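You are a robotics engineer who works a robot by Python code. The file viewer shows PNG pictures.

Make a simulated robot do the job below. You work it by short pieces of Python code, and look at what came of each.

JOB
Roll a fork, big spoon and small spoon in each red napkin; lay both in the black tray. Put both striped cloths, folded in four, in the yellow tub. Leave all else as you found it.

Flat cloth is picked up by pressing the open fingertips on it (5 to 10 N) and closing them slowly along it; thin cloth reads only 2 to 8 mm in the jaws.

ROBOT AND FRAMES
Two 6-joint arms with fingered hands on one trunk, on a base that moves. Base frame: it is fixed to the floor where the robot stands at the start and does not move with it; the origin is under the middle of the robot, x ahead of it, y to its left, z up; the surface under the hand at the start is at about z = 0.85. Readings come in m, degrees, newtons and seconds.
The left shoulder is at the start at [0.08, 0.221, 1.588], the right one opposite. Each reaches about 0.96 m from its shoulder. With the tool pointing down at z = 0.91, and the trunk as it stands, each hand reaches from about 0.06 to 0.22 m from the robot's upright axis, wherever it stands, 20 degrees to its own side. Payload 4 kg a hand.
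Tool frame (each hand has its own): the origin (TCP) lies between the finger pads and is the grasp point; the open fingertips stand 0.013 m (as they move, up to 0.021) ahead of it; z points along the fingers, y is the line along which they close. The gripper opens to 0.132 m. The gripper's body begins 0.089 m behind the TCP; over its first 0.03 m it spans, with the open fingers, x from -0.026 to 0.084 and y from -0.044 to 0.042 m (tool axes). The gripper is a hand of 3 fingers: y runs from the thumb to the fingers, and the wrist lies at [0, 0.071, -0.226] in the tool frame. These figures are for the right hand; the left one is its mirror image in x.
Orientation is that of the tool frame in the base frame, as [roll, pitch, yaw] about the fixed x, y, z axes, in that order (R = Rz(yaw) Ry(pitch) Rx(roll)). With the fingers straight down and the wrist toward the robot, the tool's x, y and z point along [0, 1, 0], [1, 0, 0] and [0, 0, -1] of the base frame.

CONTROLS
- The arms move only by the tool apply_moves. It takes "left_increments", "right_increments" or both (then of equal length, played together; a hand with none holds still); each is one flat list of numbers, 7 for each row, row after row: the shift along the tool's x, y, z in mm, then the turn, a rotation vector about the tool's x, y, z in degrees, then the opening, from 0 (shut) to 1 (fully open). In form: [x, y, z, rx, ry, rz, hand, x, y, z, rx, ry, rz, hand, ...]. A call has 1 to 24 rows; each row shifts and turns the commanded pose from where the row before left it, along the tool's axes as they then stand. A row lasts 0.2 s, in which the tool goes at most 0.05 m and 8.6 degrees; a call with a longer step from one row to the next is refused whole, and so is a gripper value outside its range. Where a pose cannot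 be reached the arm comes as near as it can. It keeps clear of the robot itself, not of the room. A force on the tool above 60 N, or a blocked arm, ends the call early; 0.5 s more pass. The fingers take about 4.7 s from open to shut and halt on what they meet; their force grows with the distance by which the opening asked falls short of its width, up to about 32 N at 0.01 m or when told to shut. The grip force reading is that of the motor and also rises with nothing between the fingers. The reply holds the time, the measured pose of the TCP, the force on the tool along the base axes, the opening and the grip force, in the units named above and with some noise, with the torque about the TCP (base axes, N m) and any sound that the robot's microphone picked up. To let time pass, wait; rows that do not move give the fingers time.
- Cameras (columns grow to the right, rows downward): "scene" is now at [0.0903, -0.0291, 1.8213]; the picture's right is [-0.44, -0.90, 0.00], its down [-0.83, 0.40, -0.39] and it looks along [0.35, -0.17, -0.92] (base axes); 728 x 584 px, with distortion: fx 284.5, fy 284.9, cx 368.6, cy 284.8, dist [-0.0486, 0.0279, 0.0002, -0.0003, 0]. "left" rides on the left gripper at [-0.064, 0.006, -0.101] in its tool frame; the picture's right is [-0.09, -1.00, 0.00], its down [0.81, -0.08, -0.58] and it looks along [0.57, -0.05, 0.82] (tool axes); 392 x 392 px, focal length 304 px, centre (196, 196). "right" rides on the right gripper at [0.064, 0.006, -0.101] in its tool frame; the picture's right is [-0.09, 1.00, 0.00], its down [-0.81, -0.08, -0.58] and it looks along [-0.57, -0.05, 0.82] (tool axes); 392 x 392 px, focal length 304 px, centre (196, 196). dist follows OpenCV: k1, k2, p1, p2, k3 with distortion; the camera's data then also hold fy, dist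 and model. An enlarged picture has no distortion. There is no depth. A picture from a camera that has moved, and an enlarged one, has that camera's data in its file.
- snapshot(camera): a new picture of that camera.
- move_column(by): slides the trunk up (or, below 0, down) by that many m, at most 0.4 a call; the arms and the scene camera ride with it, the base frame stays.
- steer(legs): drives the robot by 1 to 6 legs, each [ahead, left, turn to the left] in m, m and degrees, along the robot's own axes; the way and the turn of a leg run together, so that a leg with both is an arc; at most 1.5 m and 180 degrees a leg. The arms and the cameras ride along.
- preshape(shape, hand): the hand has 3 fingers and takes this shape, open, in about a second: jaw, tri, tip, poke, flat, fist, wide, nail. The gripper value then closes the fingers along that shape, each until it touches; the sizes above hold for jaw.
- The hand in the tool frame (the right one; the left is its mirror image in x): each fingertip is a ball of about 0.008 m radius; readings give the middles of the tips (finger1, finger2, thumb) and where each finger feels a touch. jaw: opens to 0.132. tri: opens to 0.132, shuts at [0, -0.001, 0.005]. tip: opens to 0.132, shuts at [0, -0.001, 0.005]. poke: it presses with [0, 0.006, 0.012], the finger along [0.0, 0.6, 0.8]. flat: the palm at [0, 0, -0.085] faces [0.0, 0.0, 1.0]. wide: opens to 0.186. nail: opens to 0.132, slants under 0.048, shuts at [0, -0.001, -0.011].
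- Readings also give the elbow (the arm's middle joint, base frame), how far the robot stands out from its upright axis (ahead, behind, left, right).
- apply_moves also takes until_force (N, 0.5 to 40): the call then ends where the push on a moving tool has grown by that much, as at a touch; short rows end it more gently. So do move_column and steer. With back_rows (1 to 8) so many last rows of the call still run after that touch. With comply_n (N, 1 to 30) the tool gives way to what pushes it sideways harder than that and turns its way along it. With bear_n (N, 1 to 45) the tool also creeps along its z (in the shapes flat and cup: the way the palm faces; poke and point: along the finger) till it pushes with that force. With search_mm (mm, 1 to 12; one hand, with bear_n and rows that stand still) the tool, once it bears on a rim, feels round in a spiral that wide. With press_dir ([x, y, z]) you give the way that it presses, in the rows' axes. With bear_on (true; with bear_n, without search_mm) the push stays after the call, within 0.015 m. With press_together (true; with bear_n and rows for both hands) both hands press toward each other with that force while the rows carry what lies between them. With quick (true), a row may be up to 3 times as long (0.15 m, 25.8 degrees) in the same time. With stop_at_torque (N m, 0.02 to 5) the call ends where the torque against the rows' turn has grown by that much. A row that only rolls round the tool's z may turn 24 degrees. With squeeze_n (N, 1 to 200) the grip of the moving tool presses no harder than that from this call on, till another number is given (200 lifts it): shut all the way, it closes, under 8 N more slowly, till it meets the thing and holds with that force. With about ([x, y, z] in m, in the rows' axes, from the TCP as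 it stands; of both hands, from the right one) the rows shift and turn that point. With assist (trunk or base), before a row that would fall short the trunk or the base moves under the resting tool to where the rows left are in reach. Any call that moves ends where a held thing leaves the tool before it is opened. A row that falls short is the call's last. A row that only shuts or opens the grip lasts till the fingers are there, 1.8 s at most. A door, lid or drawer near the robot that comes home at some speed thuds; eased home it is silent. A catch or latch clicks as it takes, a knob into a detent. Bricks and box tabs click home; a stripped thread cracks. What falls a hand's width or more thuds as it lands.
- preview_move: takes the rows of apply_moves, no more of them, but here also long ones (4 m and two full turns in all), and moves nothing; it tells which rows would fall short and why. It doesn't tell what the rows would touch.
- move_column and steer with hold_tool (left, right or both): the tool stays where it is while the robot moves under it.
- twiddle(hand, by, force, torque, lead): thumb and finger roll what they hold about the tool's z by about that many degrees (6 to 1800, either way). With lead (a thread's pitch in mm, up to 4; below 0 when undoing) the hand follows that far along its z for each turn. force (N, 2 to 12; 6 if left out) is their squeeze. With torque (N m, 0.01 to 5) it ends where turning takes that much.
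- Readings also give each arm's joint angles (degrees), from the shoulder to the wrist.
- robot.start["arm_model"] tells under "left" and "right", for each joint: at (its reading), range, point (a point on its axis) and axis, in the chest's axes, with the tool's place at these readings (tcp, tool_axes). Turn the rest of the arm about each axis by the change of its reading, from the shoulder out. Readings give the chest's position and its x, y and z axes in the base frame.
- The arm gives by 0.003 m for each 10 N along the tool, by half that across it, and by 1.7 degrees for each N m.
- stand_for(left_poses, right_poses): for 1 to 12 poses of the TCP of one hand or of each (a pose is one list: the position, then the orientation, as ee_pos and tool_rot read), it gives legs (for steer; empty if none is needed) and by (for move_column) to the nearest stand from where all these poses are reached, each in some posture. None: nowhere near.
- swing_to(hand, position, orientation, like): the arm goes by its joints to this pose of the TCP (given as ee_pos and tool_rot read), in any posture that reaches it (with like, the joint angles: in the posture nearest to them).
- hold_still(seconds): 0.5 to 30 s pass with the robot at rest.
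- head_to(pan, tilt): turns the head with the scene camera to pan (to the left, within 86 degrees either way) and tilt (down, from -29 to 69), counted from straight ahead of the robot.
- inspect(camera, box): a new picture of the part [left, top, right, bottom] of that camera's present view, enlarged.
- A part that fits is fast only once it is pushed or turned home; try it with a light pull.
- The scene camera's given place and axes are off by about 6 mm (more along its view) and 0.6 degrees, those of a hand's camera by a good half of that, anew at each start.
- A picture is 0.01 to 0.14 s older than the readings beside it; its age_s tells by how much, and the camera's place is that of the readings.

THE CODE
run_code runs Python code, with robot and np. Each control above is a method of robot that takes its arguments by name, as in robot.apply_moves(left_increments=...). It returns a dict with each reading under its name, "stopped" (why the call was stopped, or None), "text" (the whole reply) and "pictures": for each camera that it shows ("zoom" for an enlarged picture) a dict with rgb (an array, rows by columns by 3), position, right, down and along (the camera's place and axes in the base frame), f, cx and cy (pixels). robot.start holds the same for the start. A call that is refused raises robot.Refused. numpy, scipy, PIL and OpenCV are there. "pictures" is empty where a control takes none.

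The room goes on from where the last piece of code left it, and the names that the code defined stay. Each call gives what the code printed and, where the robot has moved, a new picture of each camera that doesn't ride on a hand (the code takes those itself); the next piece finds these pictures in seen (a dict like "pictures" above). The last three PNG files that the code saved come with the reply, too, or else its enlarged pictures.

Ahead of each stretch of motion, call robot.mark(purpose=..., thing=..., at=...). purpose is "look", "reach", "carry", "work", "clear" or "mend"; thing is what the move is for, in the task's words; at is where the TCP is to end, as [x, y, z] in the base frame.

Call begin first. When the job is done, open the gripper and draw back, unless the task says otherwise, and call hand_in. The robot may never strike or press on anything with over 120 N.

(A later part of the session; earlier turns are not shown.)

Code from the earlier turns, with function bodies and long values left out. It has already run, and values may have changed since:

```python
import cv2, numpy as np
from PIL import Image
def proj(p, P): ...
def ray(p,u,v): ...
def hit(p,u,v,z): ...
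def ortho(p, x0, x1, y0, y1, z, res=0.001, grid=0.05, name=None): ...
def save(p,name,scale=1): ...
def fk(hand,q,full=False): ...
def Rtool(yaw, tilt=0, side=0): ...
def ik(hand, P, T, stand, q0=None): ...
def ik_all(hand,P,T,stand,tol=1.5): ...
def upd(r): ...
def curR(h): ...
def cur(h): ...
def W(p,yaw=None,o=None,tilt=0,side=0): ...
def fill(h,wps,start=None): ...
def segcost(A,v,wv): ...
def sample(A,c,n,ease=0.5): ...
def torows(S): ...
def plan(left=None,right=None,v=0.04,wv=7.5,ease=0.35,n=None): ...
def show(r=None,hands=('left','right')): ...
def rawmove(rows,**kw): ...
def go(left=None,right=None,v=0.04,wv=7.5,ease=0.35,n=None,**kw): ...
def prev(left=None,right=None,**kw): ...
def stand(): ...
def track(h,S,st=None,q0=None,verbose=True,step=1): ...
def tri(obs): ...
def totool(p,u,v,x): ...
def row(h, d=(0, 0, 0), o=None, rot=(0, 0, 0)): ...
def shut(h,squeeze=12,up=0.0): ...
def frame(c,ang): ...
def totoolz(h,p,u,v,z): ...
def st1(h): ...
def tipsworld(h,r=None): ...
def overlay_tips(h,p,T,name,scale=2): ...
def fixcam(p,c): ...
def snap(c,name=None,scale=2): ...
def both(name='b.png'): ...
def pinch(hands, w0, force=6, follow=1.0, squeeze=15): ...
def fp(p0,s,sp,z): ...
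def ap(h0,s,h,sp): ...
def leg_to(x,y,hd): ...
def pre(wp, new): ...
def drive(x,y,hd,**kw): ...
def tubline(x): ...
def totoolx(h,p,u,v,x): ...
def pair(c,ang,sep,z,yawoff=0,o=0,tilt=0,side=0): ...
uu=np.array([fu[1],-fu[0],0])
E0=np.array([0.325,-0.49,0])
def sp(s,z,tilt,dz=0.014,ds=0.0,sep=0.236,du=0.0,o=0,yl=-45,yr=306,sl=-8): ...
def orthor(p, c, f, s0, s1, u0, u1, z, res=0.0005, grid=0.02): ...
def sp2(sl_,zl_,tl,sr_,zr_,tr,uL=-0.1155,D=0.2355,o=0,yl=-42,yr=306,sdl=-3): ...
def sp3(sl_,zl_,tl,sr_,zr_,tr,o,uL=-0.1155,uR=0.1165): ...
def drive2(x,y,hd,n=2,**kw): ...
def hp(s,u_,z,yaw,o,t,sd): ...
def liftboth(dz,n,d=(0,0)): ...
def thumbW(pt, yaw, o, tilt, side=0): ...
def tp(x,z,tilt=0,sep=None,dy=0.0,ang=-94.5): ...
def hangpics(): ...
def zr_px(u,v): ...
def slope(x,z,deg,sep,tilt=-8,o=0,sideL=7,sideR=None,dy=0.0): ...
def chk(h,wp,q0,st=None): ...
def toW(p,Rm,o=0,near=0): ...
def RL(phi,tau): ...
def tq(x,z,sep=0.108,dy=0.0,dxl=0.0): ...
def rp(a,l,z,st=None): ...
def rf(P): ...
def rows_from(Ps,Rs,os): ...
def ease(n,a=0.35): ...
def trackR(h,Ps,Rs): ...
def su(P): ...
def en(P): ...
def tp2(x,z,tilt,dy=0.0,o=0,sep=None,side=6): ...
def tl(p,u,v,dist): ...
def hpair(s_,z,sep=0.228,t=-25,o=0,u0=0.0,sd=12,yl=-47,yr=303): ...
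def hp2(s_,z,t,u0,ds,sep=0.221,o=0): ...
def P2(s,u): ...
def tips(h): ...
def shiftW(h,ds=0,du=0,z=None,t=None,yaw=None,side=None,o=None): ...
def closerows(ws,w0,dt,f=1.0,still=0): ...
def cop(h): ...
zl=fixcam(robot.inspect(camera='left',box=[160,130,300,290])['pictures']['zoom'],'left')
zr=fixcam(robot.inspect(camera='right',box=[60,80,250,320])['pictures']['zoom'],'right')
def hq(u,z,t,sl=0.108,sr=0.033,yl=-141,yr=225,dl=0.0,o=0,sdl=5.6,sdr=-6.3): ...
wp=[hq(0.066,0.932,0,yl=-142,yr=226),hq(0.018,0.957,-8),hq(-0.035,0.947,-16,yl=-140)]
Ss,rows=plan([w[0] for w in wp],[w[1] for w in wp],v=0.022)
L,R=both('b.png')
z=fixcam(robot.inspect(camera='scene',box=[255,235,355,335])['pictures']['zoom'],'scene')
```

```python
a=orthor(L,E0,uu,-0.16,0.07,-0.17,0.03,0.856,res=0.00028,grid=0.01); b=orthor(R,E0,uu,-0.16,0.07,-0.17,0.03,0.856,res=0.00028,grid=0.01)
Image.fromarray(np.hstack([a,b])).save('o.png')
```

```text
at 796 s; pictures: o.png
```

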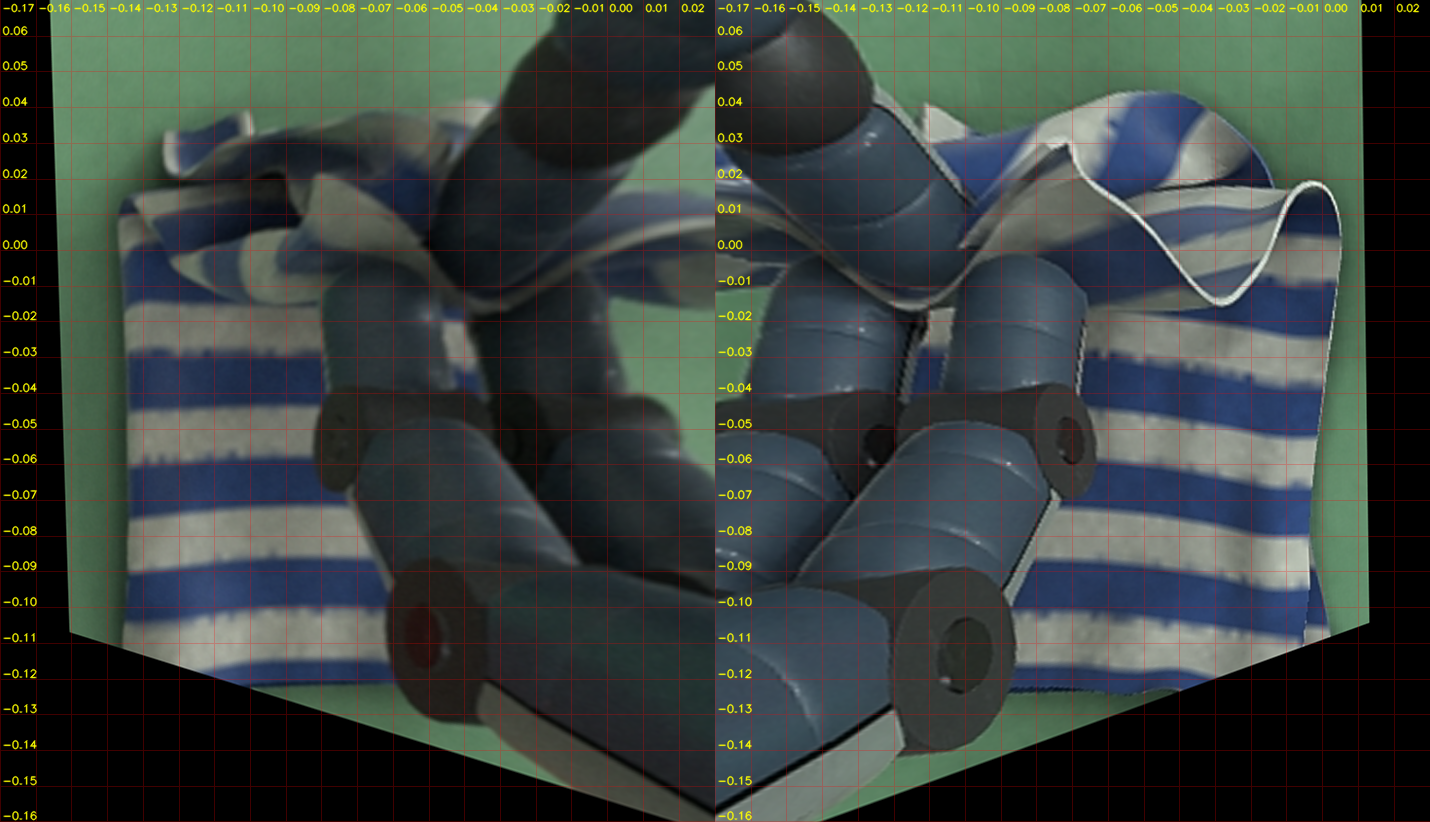

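```python
wp=[hq(-0.072,0.915,-23,0.106,0.032,yl=-139.5,yr=224),hq(-0.092,0.880,-28,0.105,0.031,yl=-139,yr=223.5)]
Ss,rows=plan([w[0] for w in wp],[w[1] for w in wp],v=0.018)
print(len(rows['left']),[track(h,Ss[h],verbose=False)[0] for h in Ss])
r=rawmove(rows); show()
L,R=both('b.png')
a=orthor(L,E0,uu,-0.16,0.07,-0.17,0.03,0.858,res=0.00028,grid=0.01); b=orthor(R,E0,uu,-0.16,0.07,-0.17,0.03,0.858,res=0.00028,grid=0.01)
Image.fromarray(np.hstack([a,b])).save('o.png')
```

```text
5 [np.float64(1.0033392494490601e-11), np.float64(3.1563535297472544e-11)]
t 801.4 stopped: None | base [-0.0227, -0.085, -41.5] chest z 1.4976
  left [ 0.3424 -0.3516  0.8794] [-139.4  -28.     5.8] w 0.0074 g 20.3 F [0.0, 0.1, 1.1] q [-32.5, -19.3, 0.0, 101.1, -52.7, -23.5, -116.6]
  right [ 0.2872 -0.3999  0.8802] [223.7 -27.8  -6.2] w 0.0068 g 20.0 F [-1.0, -0.9, 1.0] q [-43.4, -16.5, 0.0, 99.2, -65.9, -43.8, -96.7]
at 802 s; pictures: scene, b.png, o.png
```

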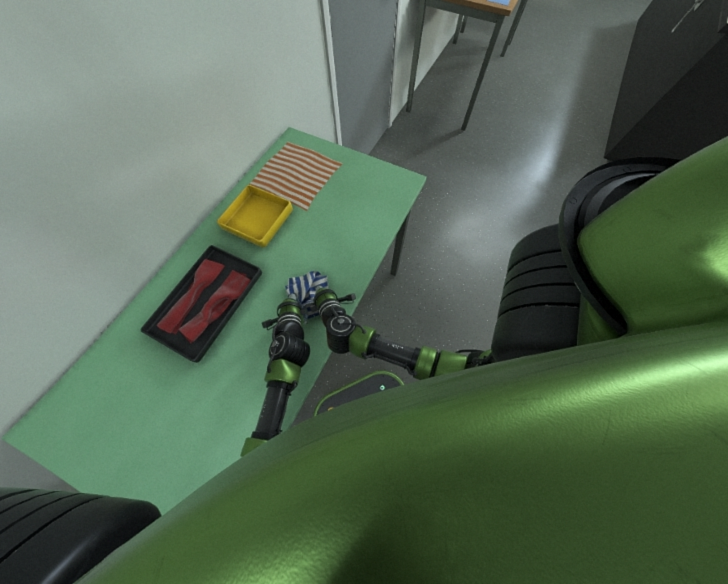

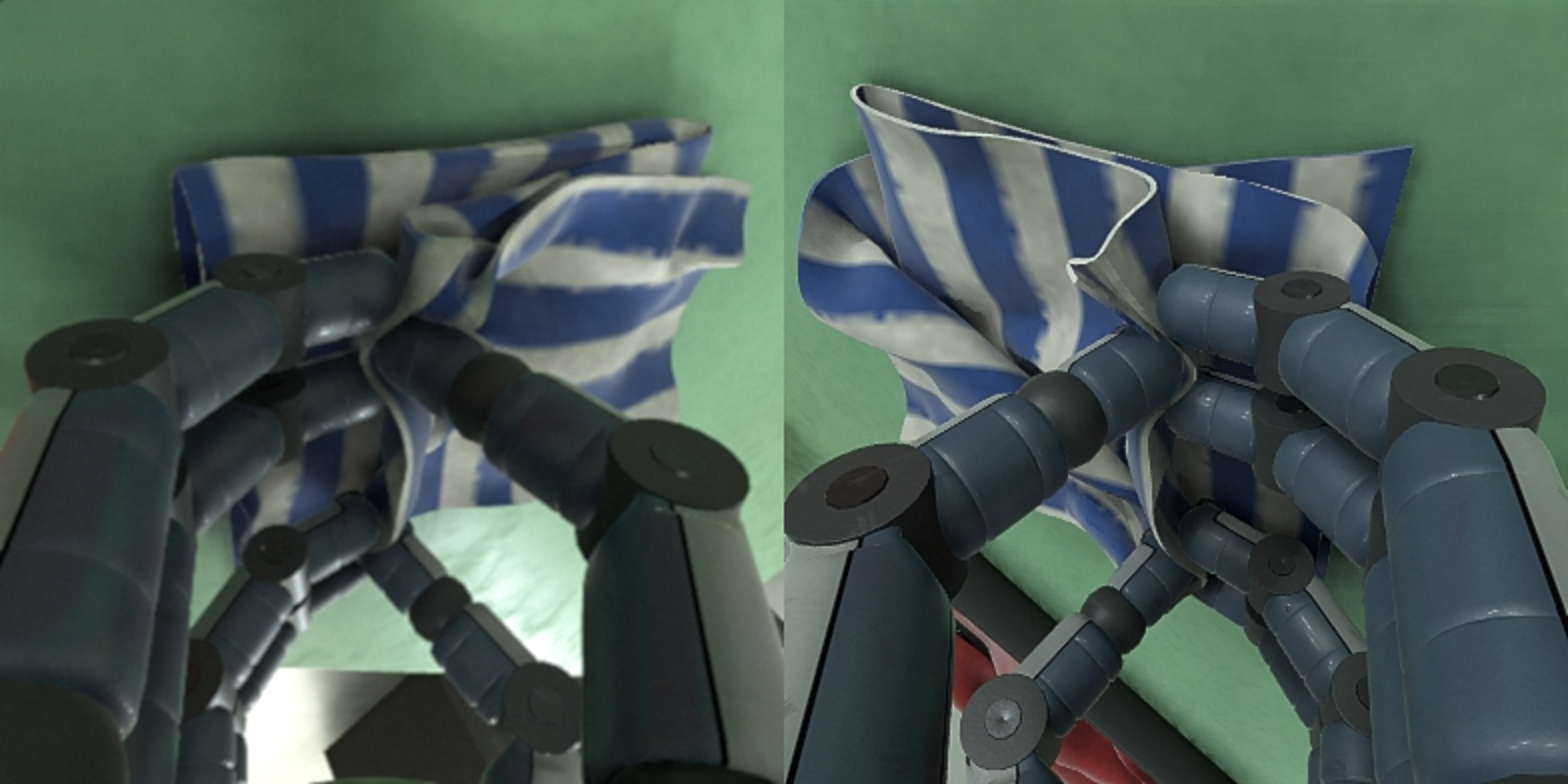

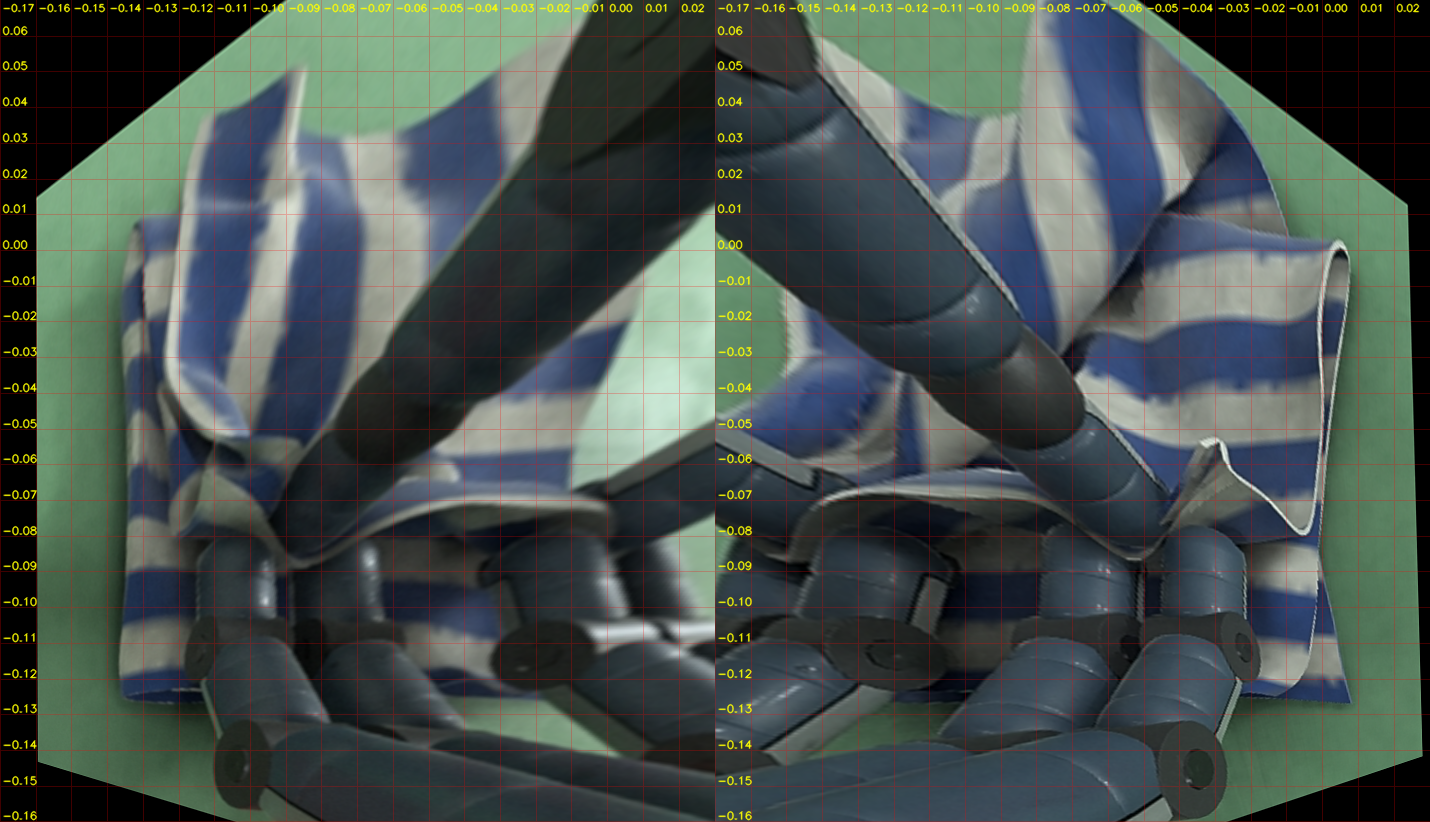

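```python
robot.mark(purpose='clear',thing='blue striped cloth',at=[float(x) for x in (*P2(0.07,-0.11),0.93)])
rel=np.array([[0,-3,0,0,0,0,.06],[0,-5,0,0,0,0,.13],[0,-5,0,0,0,0,.21],[0,-5,0,0,0,0,.29],[0,0,0,0,0,0,.29]],float)
r=rawmove({'left':rel,'right':rel}); show()
L,R=both('b.png')
```

```text
t 803.6 stopped: None | base [-0.0227, -0.085, -41.5] chest z 1.4976
  left [ 0.3532 -0.3639  0.8877] [-139.   -27.9    5.7] w 0.0381 g 0.0 F [-0.8, 0.5, 0.2] q [-31.3, -17.3, 0.0, 101.1, -48.1, -24.2, -121.7]
  right [ 0.2978 -0.4117  0.8884] [223.7 -27.8  -6.2] w 0.0378 g 0.0 F [-1.1, -0.3, 0.7] q [-40.8, -15.2, 0.0, 99.6, -63.3, -42.3, -100.6]
at 804 s; pictures: scene, b.png
```

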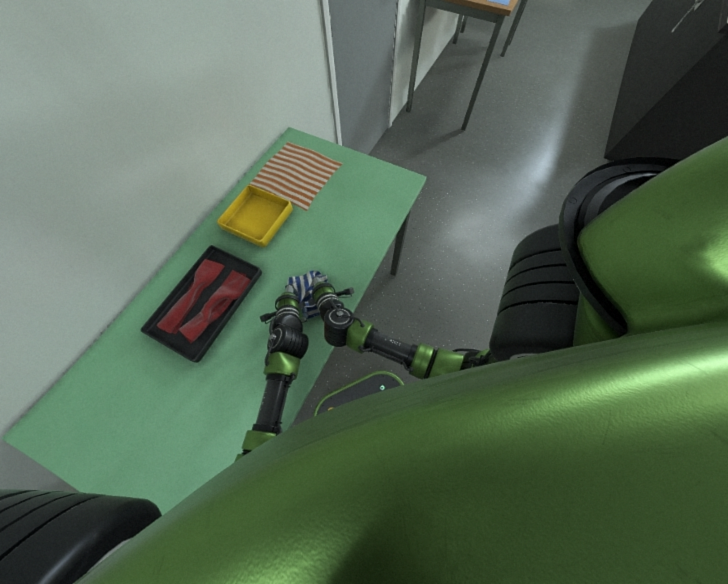

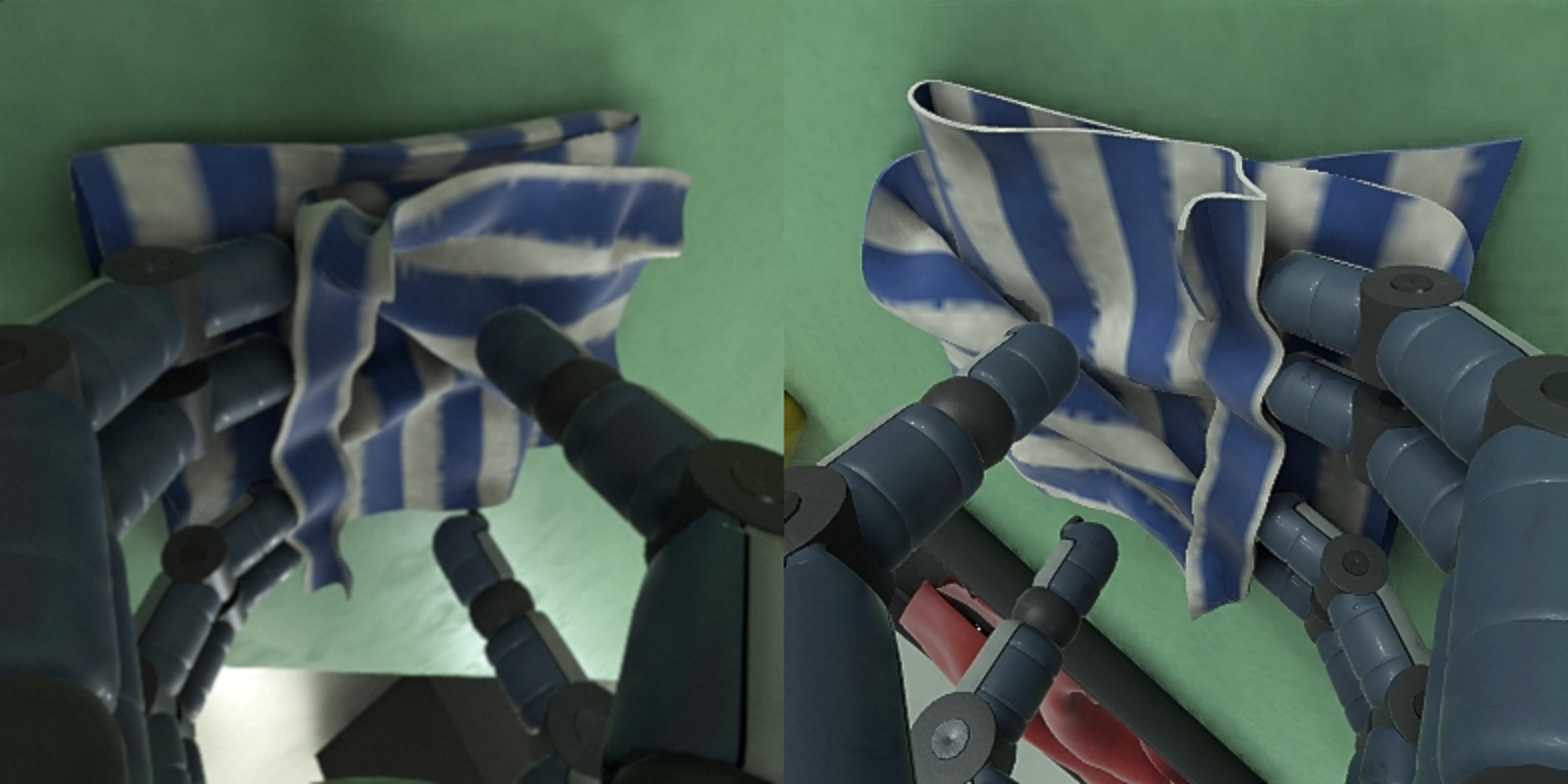

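```python
r=go([shiftW('left',0,-0.036,0.890)],[shiftW('right',0,-0.036,0.890)],v=0.012); show()
L,R=both('b.png')
z=fixcam(robot.inspect(camera='scene',box=[265,250,345,330])['pictures']['zoom'],'scene'); save(z,'z.png')
```

```text
t 805.0 stopped: None | base [-0.0227, -0.085, -41.5] chest z 1.4976
  left [ 0.3293 -0.3369  0.8901] [-139.   -27.9    5.7] w 0.0381 g 0.1 F [-0.1, -0.4, 0.5] q [-35.0, -22.2, 0.0, 105.0, -54.2, -26.6, -114.5]
  right [ 0.2736 -0.3849  0.8905] [223.7 -27.8  -6.2] w 0.0381 g 0.0 F [-0.4, -0.6, 0.8] q [-46.9, -18.7, 0.0, 102.6, -65.7, -47.5, -96.4]
at 805 s; pictures: scene, b.png, z.png
```

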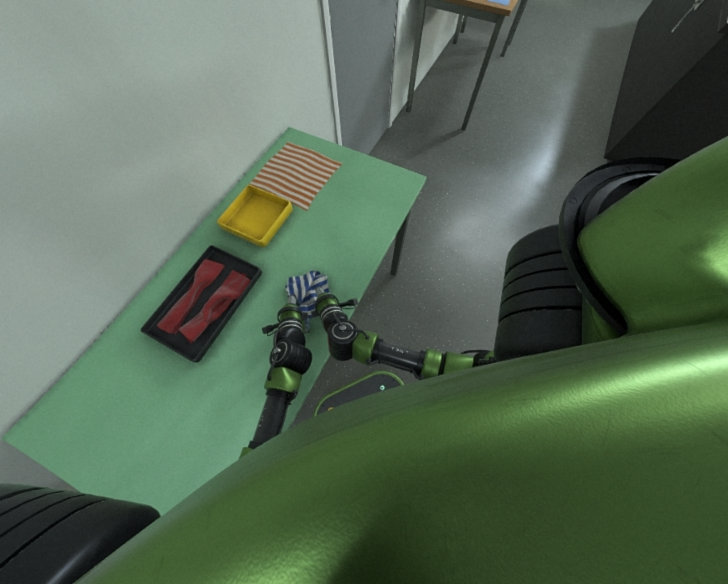

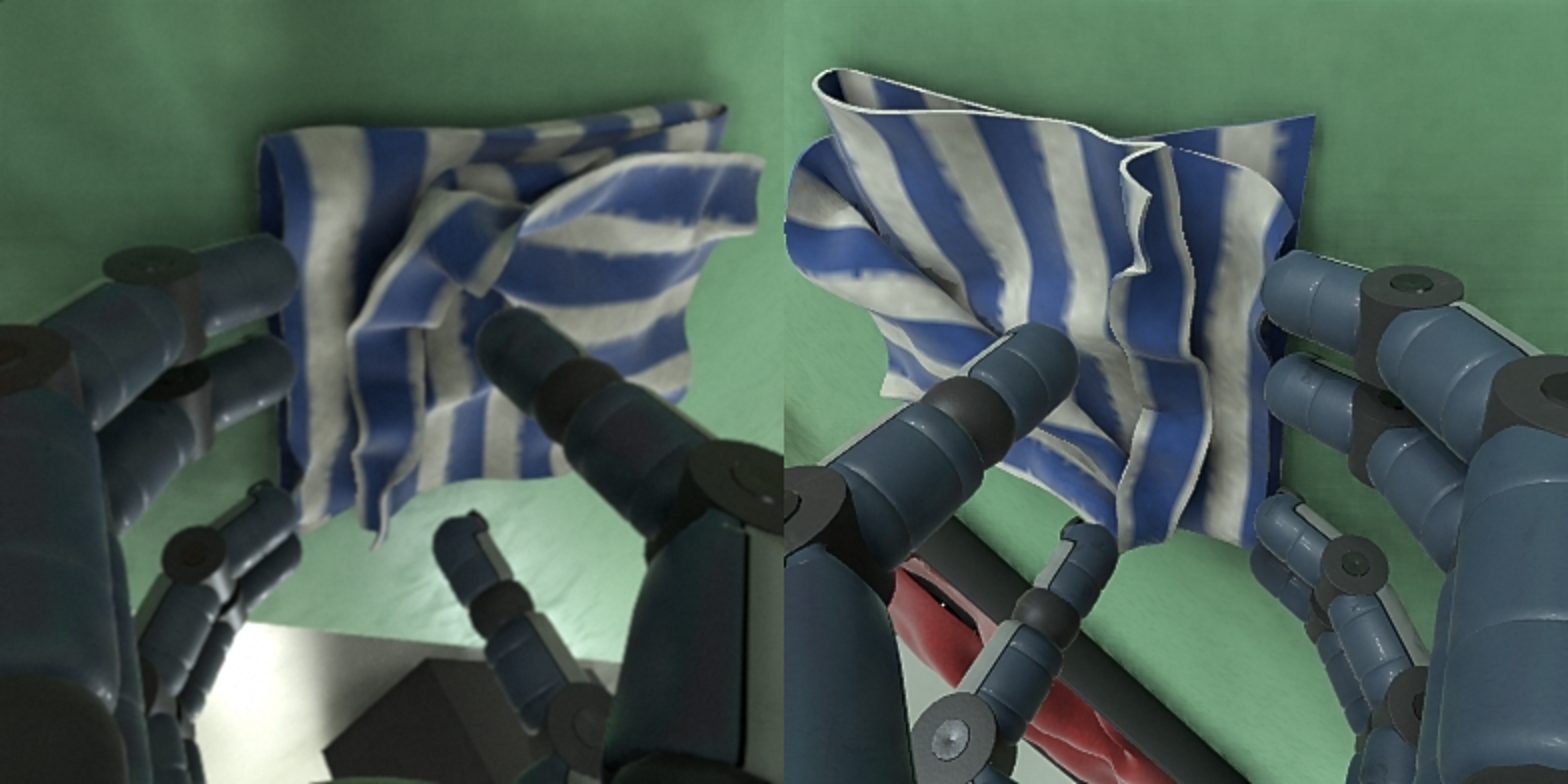

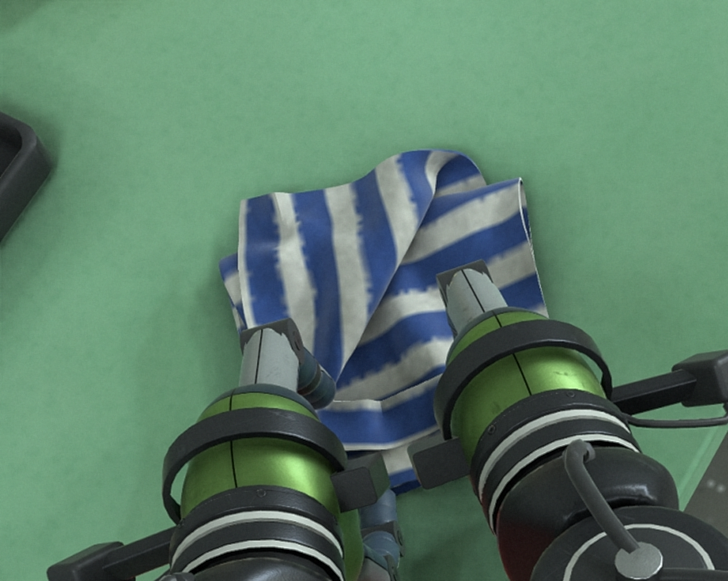

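```python
def T2(a,b,nm=''):
    X,e=tri([(L,a[0]/2,a[1]/2),(R,(b[0]-784)/2,b[1]/2)]); print(nm,su(X),round(X[2],4),e); return X
T2((375,548),(1143,270),'right corner');T2((375,548),(1122,160),'right corner b')
T2((480,293),(1120,550),'left corner')
T2((437,325),(1148,410),'hem kink')
T2((762,160),(882,395),'dog-ear corner'); T2((757,233),(882,395),'dog-ear corner b')
for h in ('left','right'): print(h,[(su(t),round(t[2],4)) for t in tips(h)])
zl=fixcam(robot.inspect(camera='left',box=[120,40,392,300])['pictures']['zoom'],'left'); zr=fixcam(robot.inspect(camera='right',box=[0,20,280,300])['pictures']['zoom'],'right')
save(zl,'zl.png',2.5); save(zr,'zr.png',2.5)
```

```text
right corner (0.0177, -0.1031) 0.8797 [array([1.7, 0.2]), array([ 2.7, -0.3])]
right corner b (0.0002, -0.0959) 0.8699 [array([3. , 0.4]), array([ 5.3, -0.5])]
left corner (0.1119, -0.0908) 0.8892 [array([3.3, 0.7]), array([ 2.3, -0.5])]
hem kink (0.0833, -0.0829) 0.8596 [array([-3.8, -0.5]), array([-3.3,  0.5])]
dog-ear corner (0.1163, 0.0368) 0.8623 [array([7.9, 2.5]), array([ 6. , -2.2])]
dog-ear corner b (0.1017, 0.0213) 0.8752 [array([0.8, 0.3]), array([ 0.6, -0.3])]
left [((0.1163, -0.1335), np.float64(0.872)), ((0.092, -0.134), np.float64(0.8745)), ((0.1035, -0.0854), np.float64(0.8996))]
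right [((0.019, -0.1336), np.float64(0.8717)), ((0.042, -0.1349), np.float64(0.8748)), ((0.0312, -0.0861), np.float64(0.9001))]
at 805 s; pictures: zl.png, zr.png
```

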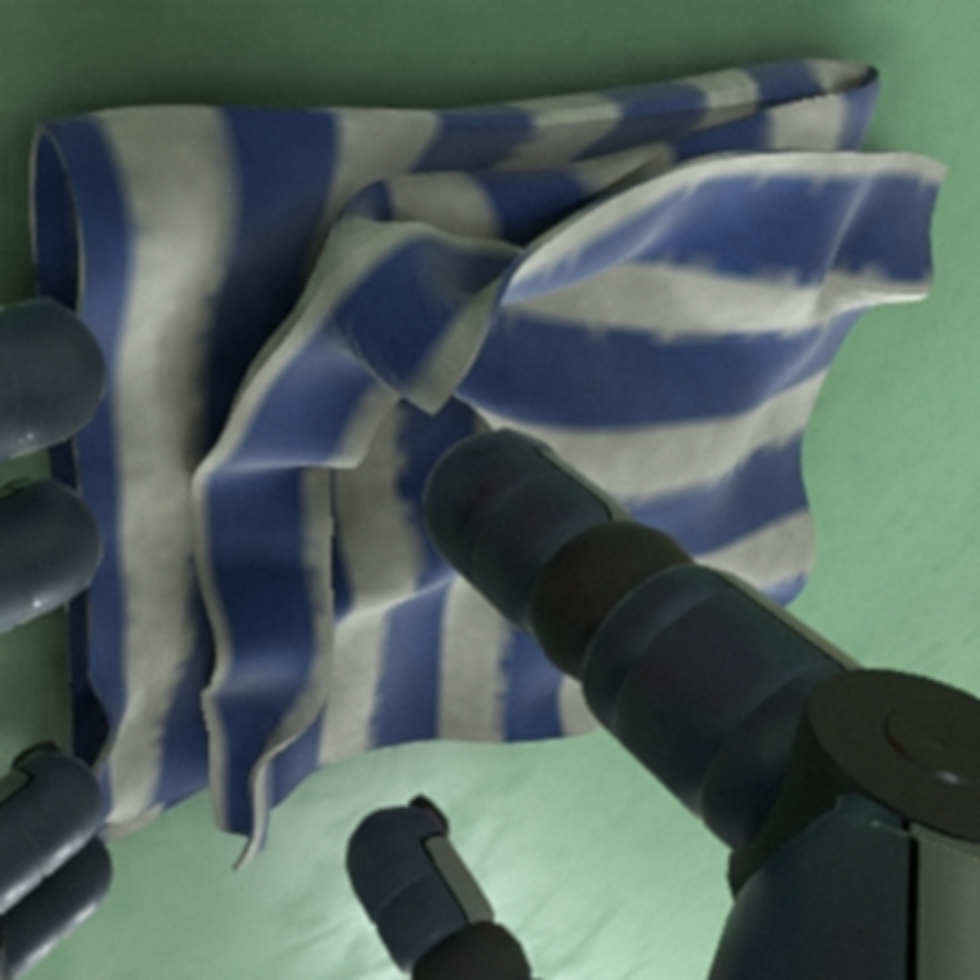

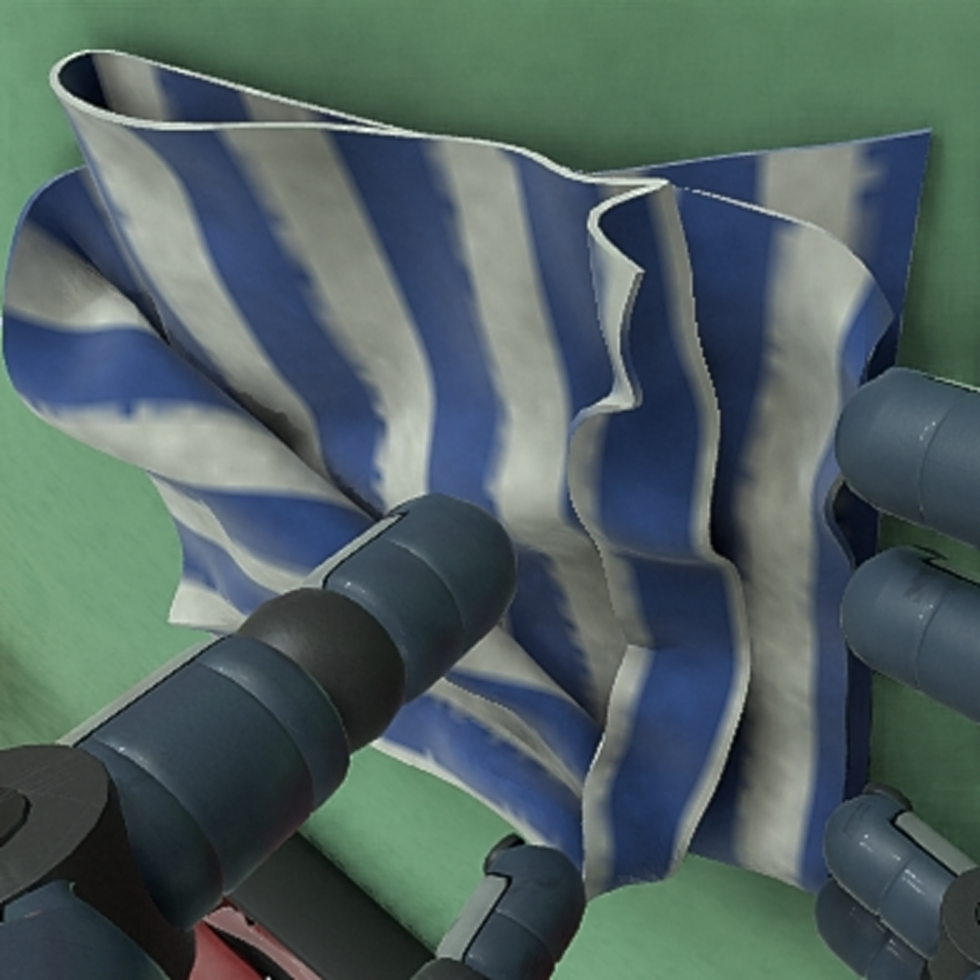

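```python
def TZ(a,b,nm='',k=2.5):
    X,e=tri([(zl,a[0]/k,a[1]/k),(zr,b[0]/k,b[1]/k)]); print(nm,su(X),round(X[2],4),e); return X
print(zl['rgb'].shape,zr['rgb'].shape)
TZ((237,868),(642,270),'corner')
TZ((258,765),(637,403),'edge1'); TZ((322,722),(575,425),'edge2'); TZ((355,465),(645,648),'edge3'); TZ((330,470),(628,645),'edge3b')
TZ((205,690),(715,555),'apex1'); TZ((198,475),(748,660),'apex2'); TZ((220,828),(665,185),'apex0'); TZ((252,835),(590,218),'e0')
TZ((433,412),(590,900),'left corner')
TZ((932,295),(170,622),'dog-ear'); TZ((945,168),(170,622),'dog-ear b')
```

```text
(392, 392, 3) (392, 392, 3)
corner (0.0056, -0.1008) 0.8722 [array([ 0.2, -0. ]), array([ 0.3, -0.1])]
edge1 (0.0267, -0.0956) 0.8671 [array([0.7, 0.1]), array([ 1. , -0.1])]
edge2 (0.0329, -0.0842) 0.867 [array([-0.9, -0.2]), array([-1.1,  0.1])]
edge3 (0.0832, -0.0838) 0.8596 [array([-7.4, -0.9]), array([-6.3,  0.9])]
edge3b (0.0818, -0.0841) 0.8594 [array([1.2, 0.2]), array([ 1.1, -0.2])]
apex1 (0.0493, -0.1061) 0.8664 [array([2. , 0.1]), array([ 2.3, -0.2])]
apex2 (0.0824, -0.1041) 0.8541 [array([0.1, 0. ]), array([ 0.1, -0. ])]
apex0 (0.0009, -0.098) 0.86 [array([0.7, 0. ]), array([ 1.2, -0.1])]
e0 (0.003, -0.0927) 0.8661 [array([3.6, 0.5]), array([ 6. , -0.6])]
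left corner (0.112, -0.0917) 0.8904 [array([4.2, 0.9]), array([ 2.8, -0.7])]
dog-ear (0.102, 0.0217) 0.8752 [array([1.6, 0.5]), array([ 1.2, -0.6])]
dog-ear b (0.1162, 0.037) 0.8629 [array([10.9,  3.4]), array([ 8., -3.])]
at 805 s; pictures: none, as the robot has not moved
```

```python
robot.mark(purpose='mend',thing='blue striped cloth',at=[float(x) for x in (*P2(0.113,-0.093),0.886)])
r=go(left=[hp(0.111,-0.094,0.893,-139,0.29,-16,5.7)],v=0.01,wv=4); show()
L,R=both('b.png')
zl=fixcam(robot.inspect(camera='left',box=[100,60,300,260])['pictures']['zoom'],'left'); zr=fixcam(robot.inspect(camera='right',box=[100,180,260,340])['pictures']['zoom'],'right')
save(zl,'zl.png',2.5); save(zr,'zr.png',2.5)
for h in ('left',): print(h,[(su(t),round(t[2],4)) for t in tips(h)])
```

```text
t 806.2 stopped: None | base [-0.0227, -0.085, -41.5] chest z 1.4976
  left [ 0.3458 -0.3461  0.8928] [-139.2  -16.3    5.8] w 0.0381 g 0.1 F [-0.6, 0.3, 0.3] q [-28.3, -16.0, 0.0, 106.0, -21.9, -36.4, -146.7]
  right [ 0.2742 -0.3847  0.89  ] [223.7 -27.8  -6.2] w 0.0381 g 0.0 F [-0.9, -0.9, 0.5] q [-46.9, -18.6, 0.0, 102.5, -65.7, -47.5, -96.3]
left [((0.1227, -0.1188), np.float64(0.8794)), ((0.0984, -0.1189), np.float64(0.8819)), ((0.1097, -0.0662), np.float64(0.8968))]
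at 806 s; pictures: scene, b.png, zl.png, zr.png
```

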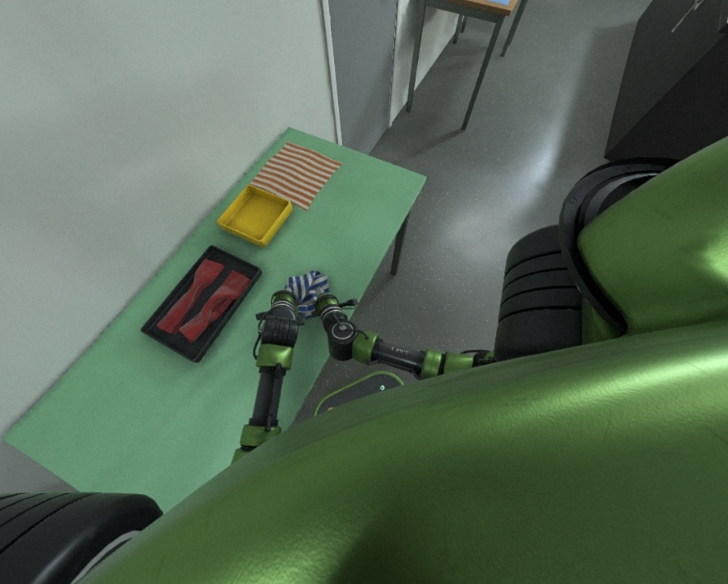

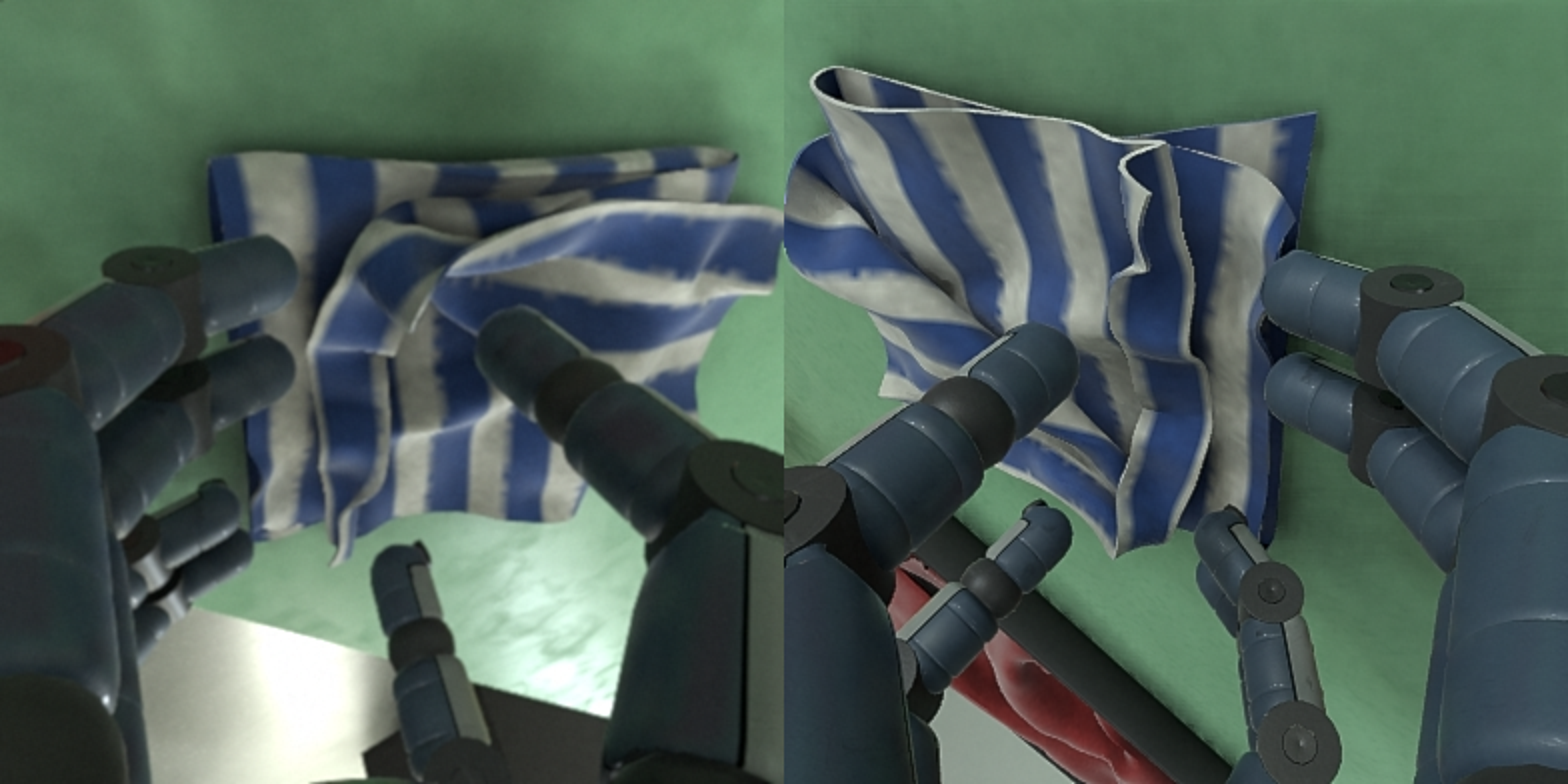

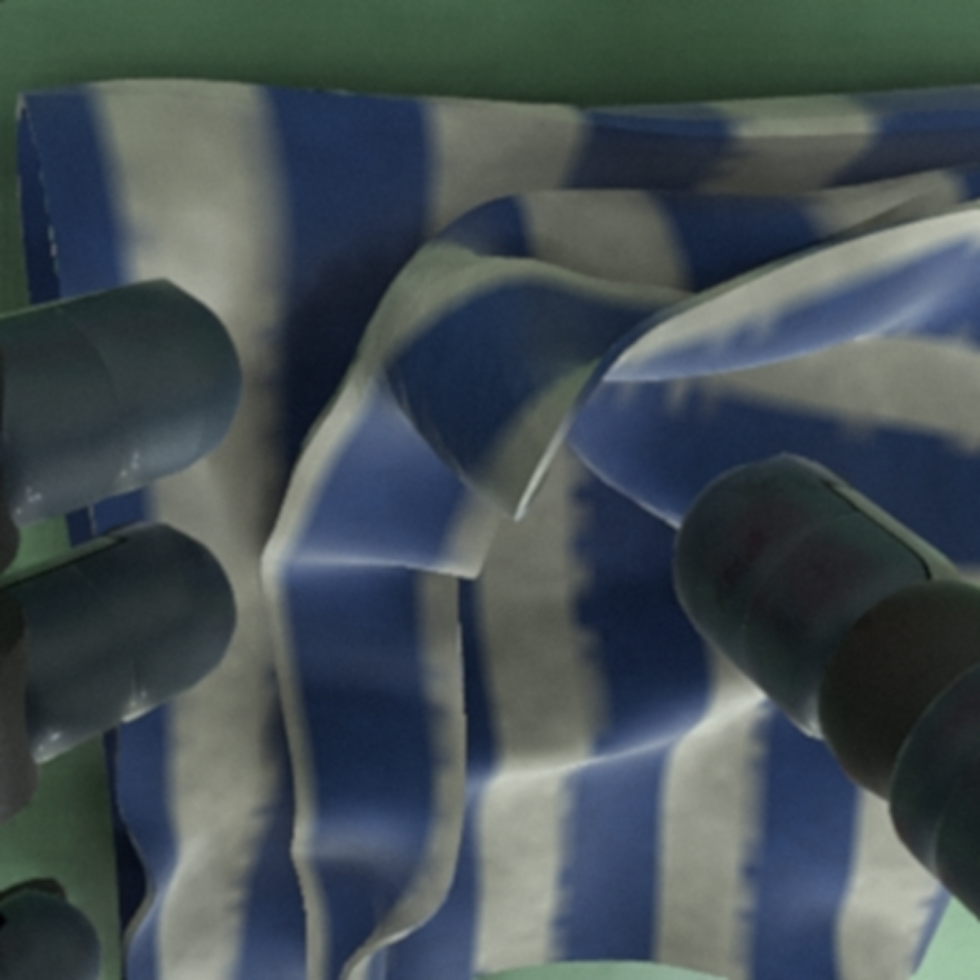

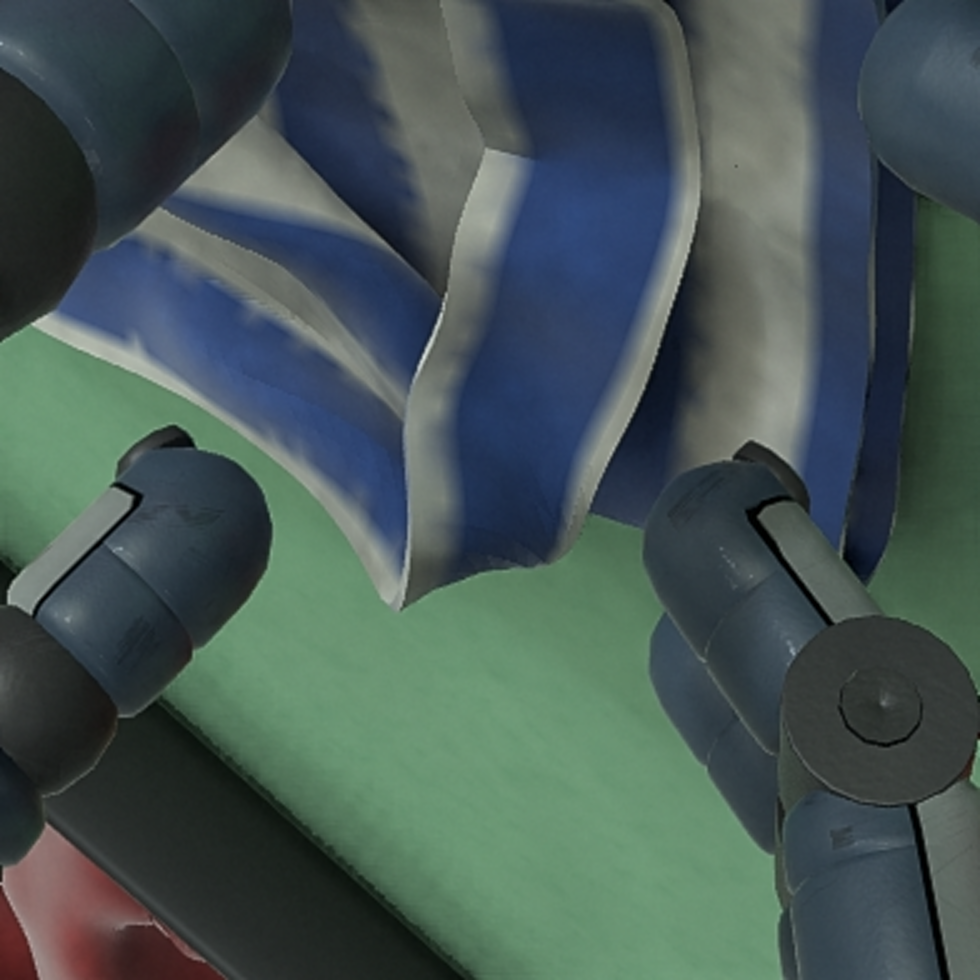

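```python
X=TZ((518,518),(400,608),'tip'); Xk=TZ((385,370),(565,558),'kink'); Xe=TZ((475,577),(485,150),'edge kink'); TZ((265,560),(697,200),'apex kink')
Rm=curR('left'); print(Rm.T@(X-cur('left')[:3]),Rm.T@(Xk-cur('left')[:3]))
```

```text
tip (0.1136, -0.0898) 0.8918 [array([3.7, 1.2]), array([3.2, 0.1])]
kink (0.1196, -0.0986) 0.8769 [array([-1.4, -0.4]), array([-1.2, -0.2])]
edge kink (0.0824, -0.0829) 0.8594 [array([-2.2, -0.7]), array([-2.5, -0.2])]
apex kink (0.0842, -0.1049) 0.8554 [array([0.3, 0. ]), array([0.4, 0. ])]
[-0.0031 -0.0039  0.0019] [-0.0101  0.0088  0.013 ]
at 806 s; pictures: none, as the robot has not moved
```

```python
r=go(left=[hp(0.116,-0.093,0.8865,-139,0.2,-16,5.7)],v=0.006)
r=shut('left',squeeze=12)
L,R=both('b0.png')
r=go(left=[hp(0.122,-0.105,0.903,-139,0,-20,5.7),hp(0.127,-0.118,0.900,-139,0,-26,5.7)],v=0.008); show()
L,R=both('b.png')
```

```text
left w 0.0 g 12.3 F [-0.3, -0.2, 1.0] touch None tips [[-0.0118, 0.0046, 0.0057], [0.0123, 0.0002, 0.0053], [-0.0006, -0.0062, 0.0051]]
t 810.8 stopped: None | base [-0.0227, -0.085, -41.5] chest z 1.4976
  left [ 0.3417 -0.317   0.8996] [-139.2  -26.     5.6] w 0.0 g 12.4 F [0.0, -0.9, 0.7] q [-29.9, -24.2, 0.0, 108.9, -41.0, -25.2, -129.0]
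  right [ 0.2741 -0.3846  0.8901] [223.7 -27.8  -6.2] w 0.0381 g 0.0 F [-0.8, -0.8, 0.8] q [-46.9, -18.6, 0.0, 102.5, -65.7, -47.5, -96.3]
at 811 s; pictures: scene, b0.png, b.png
```

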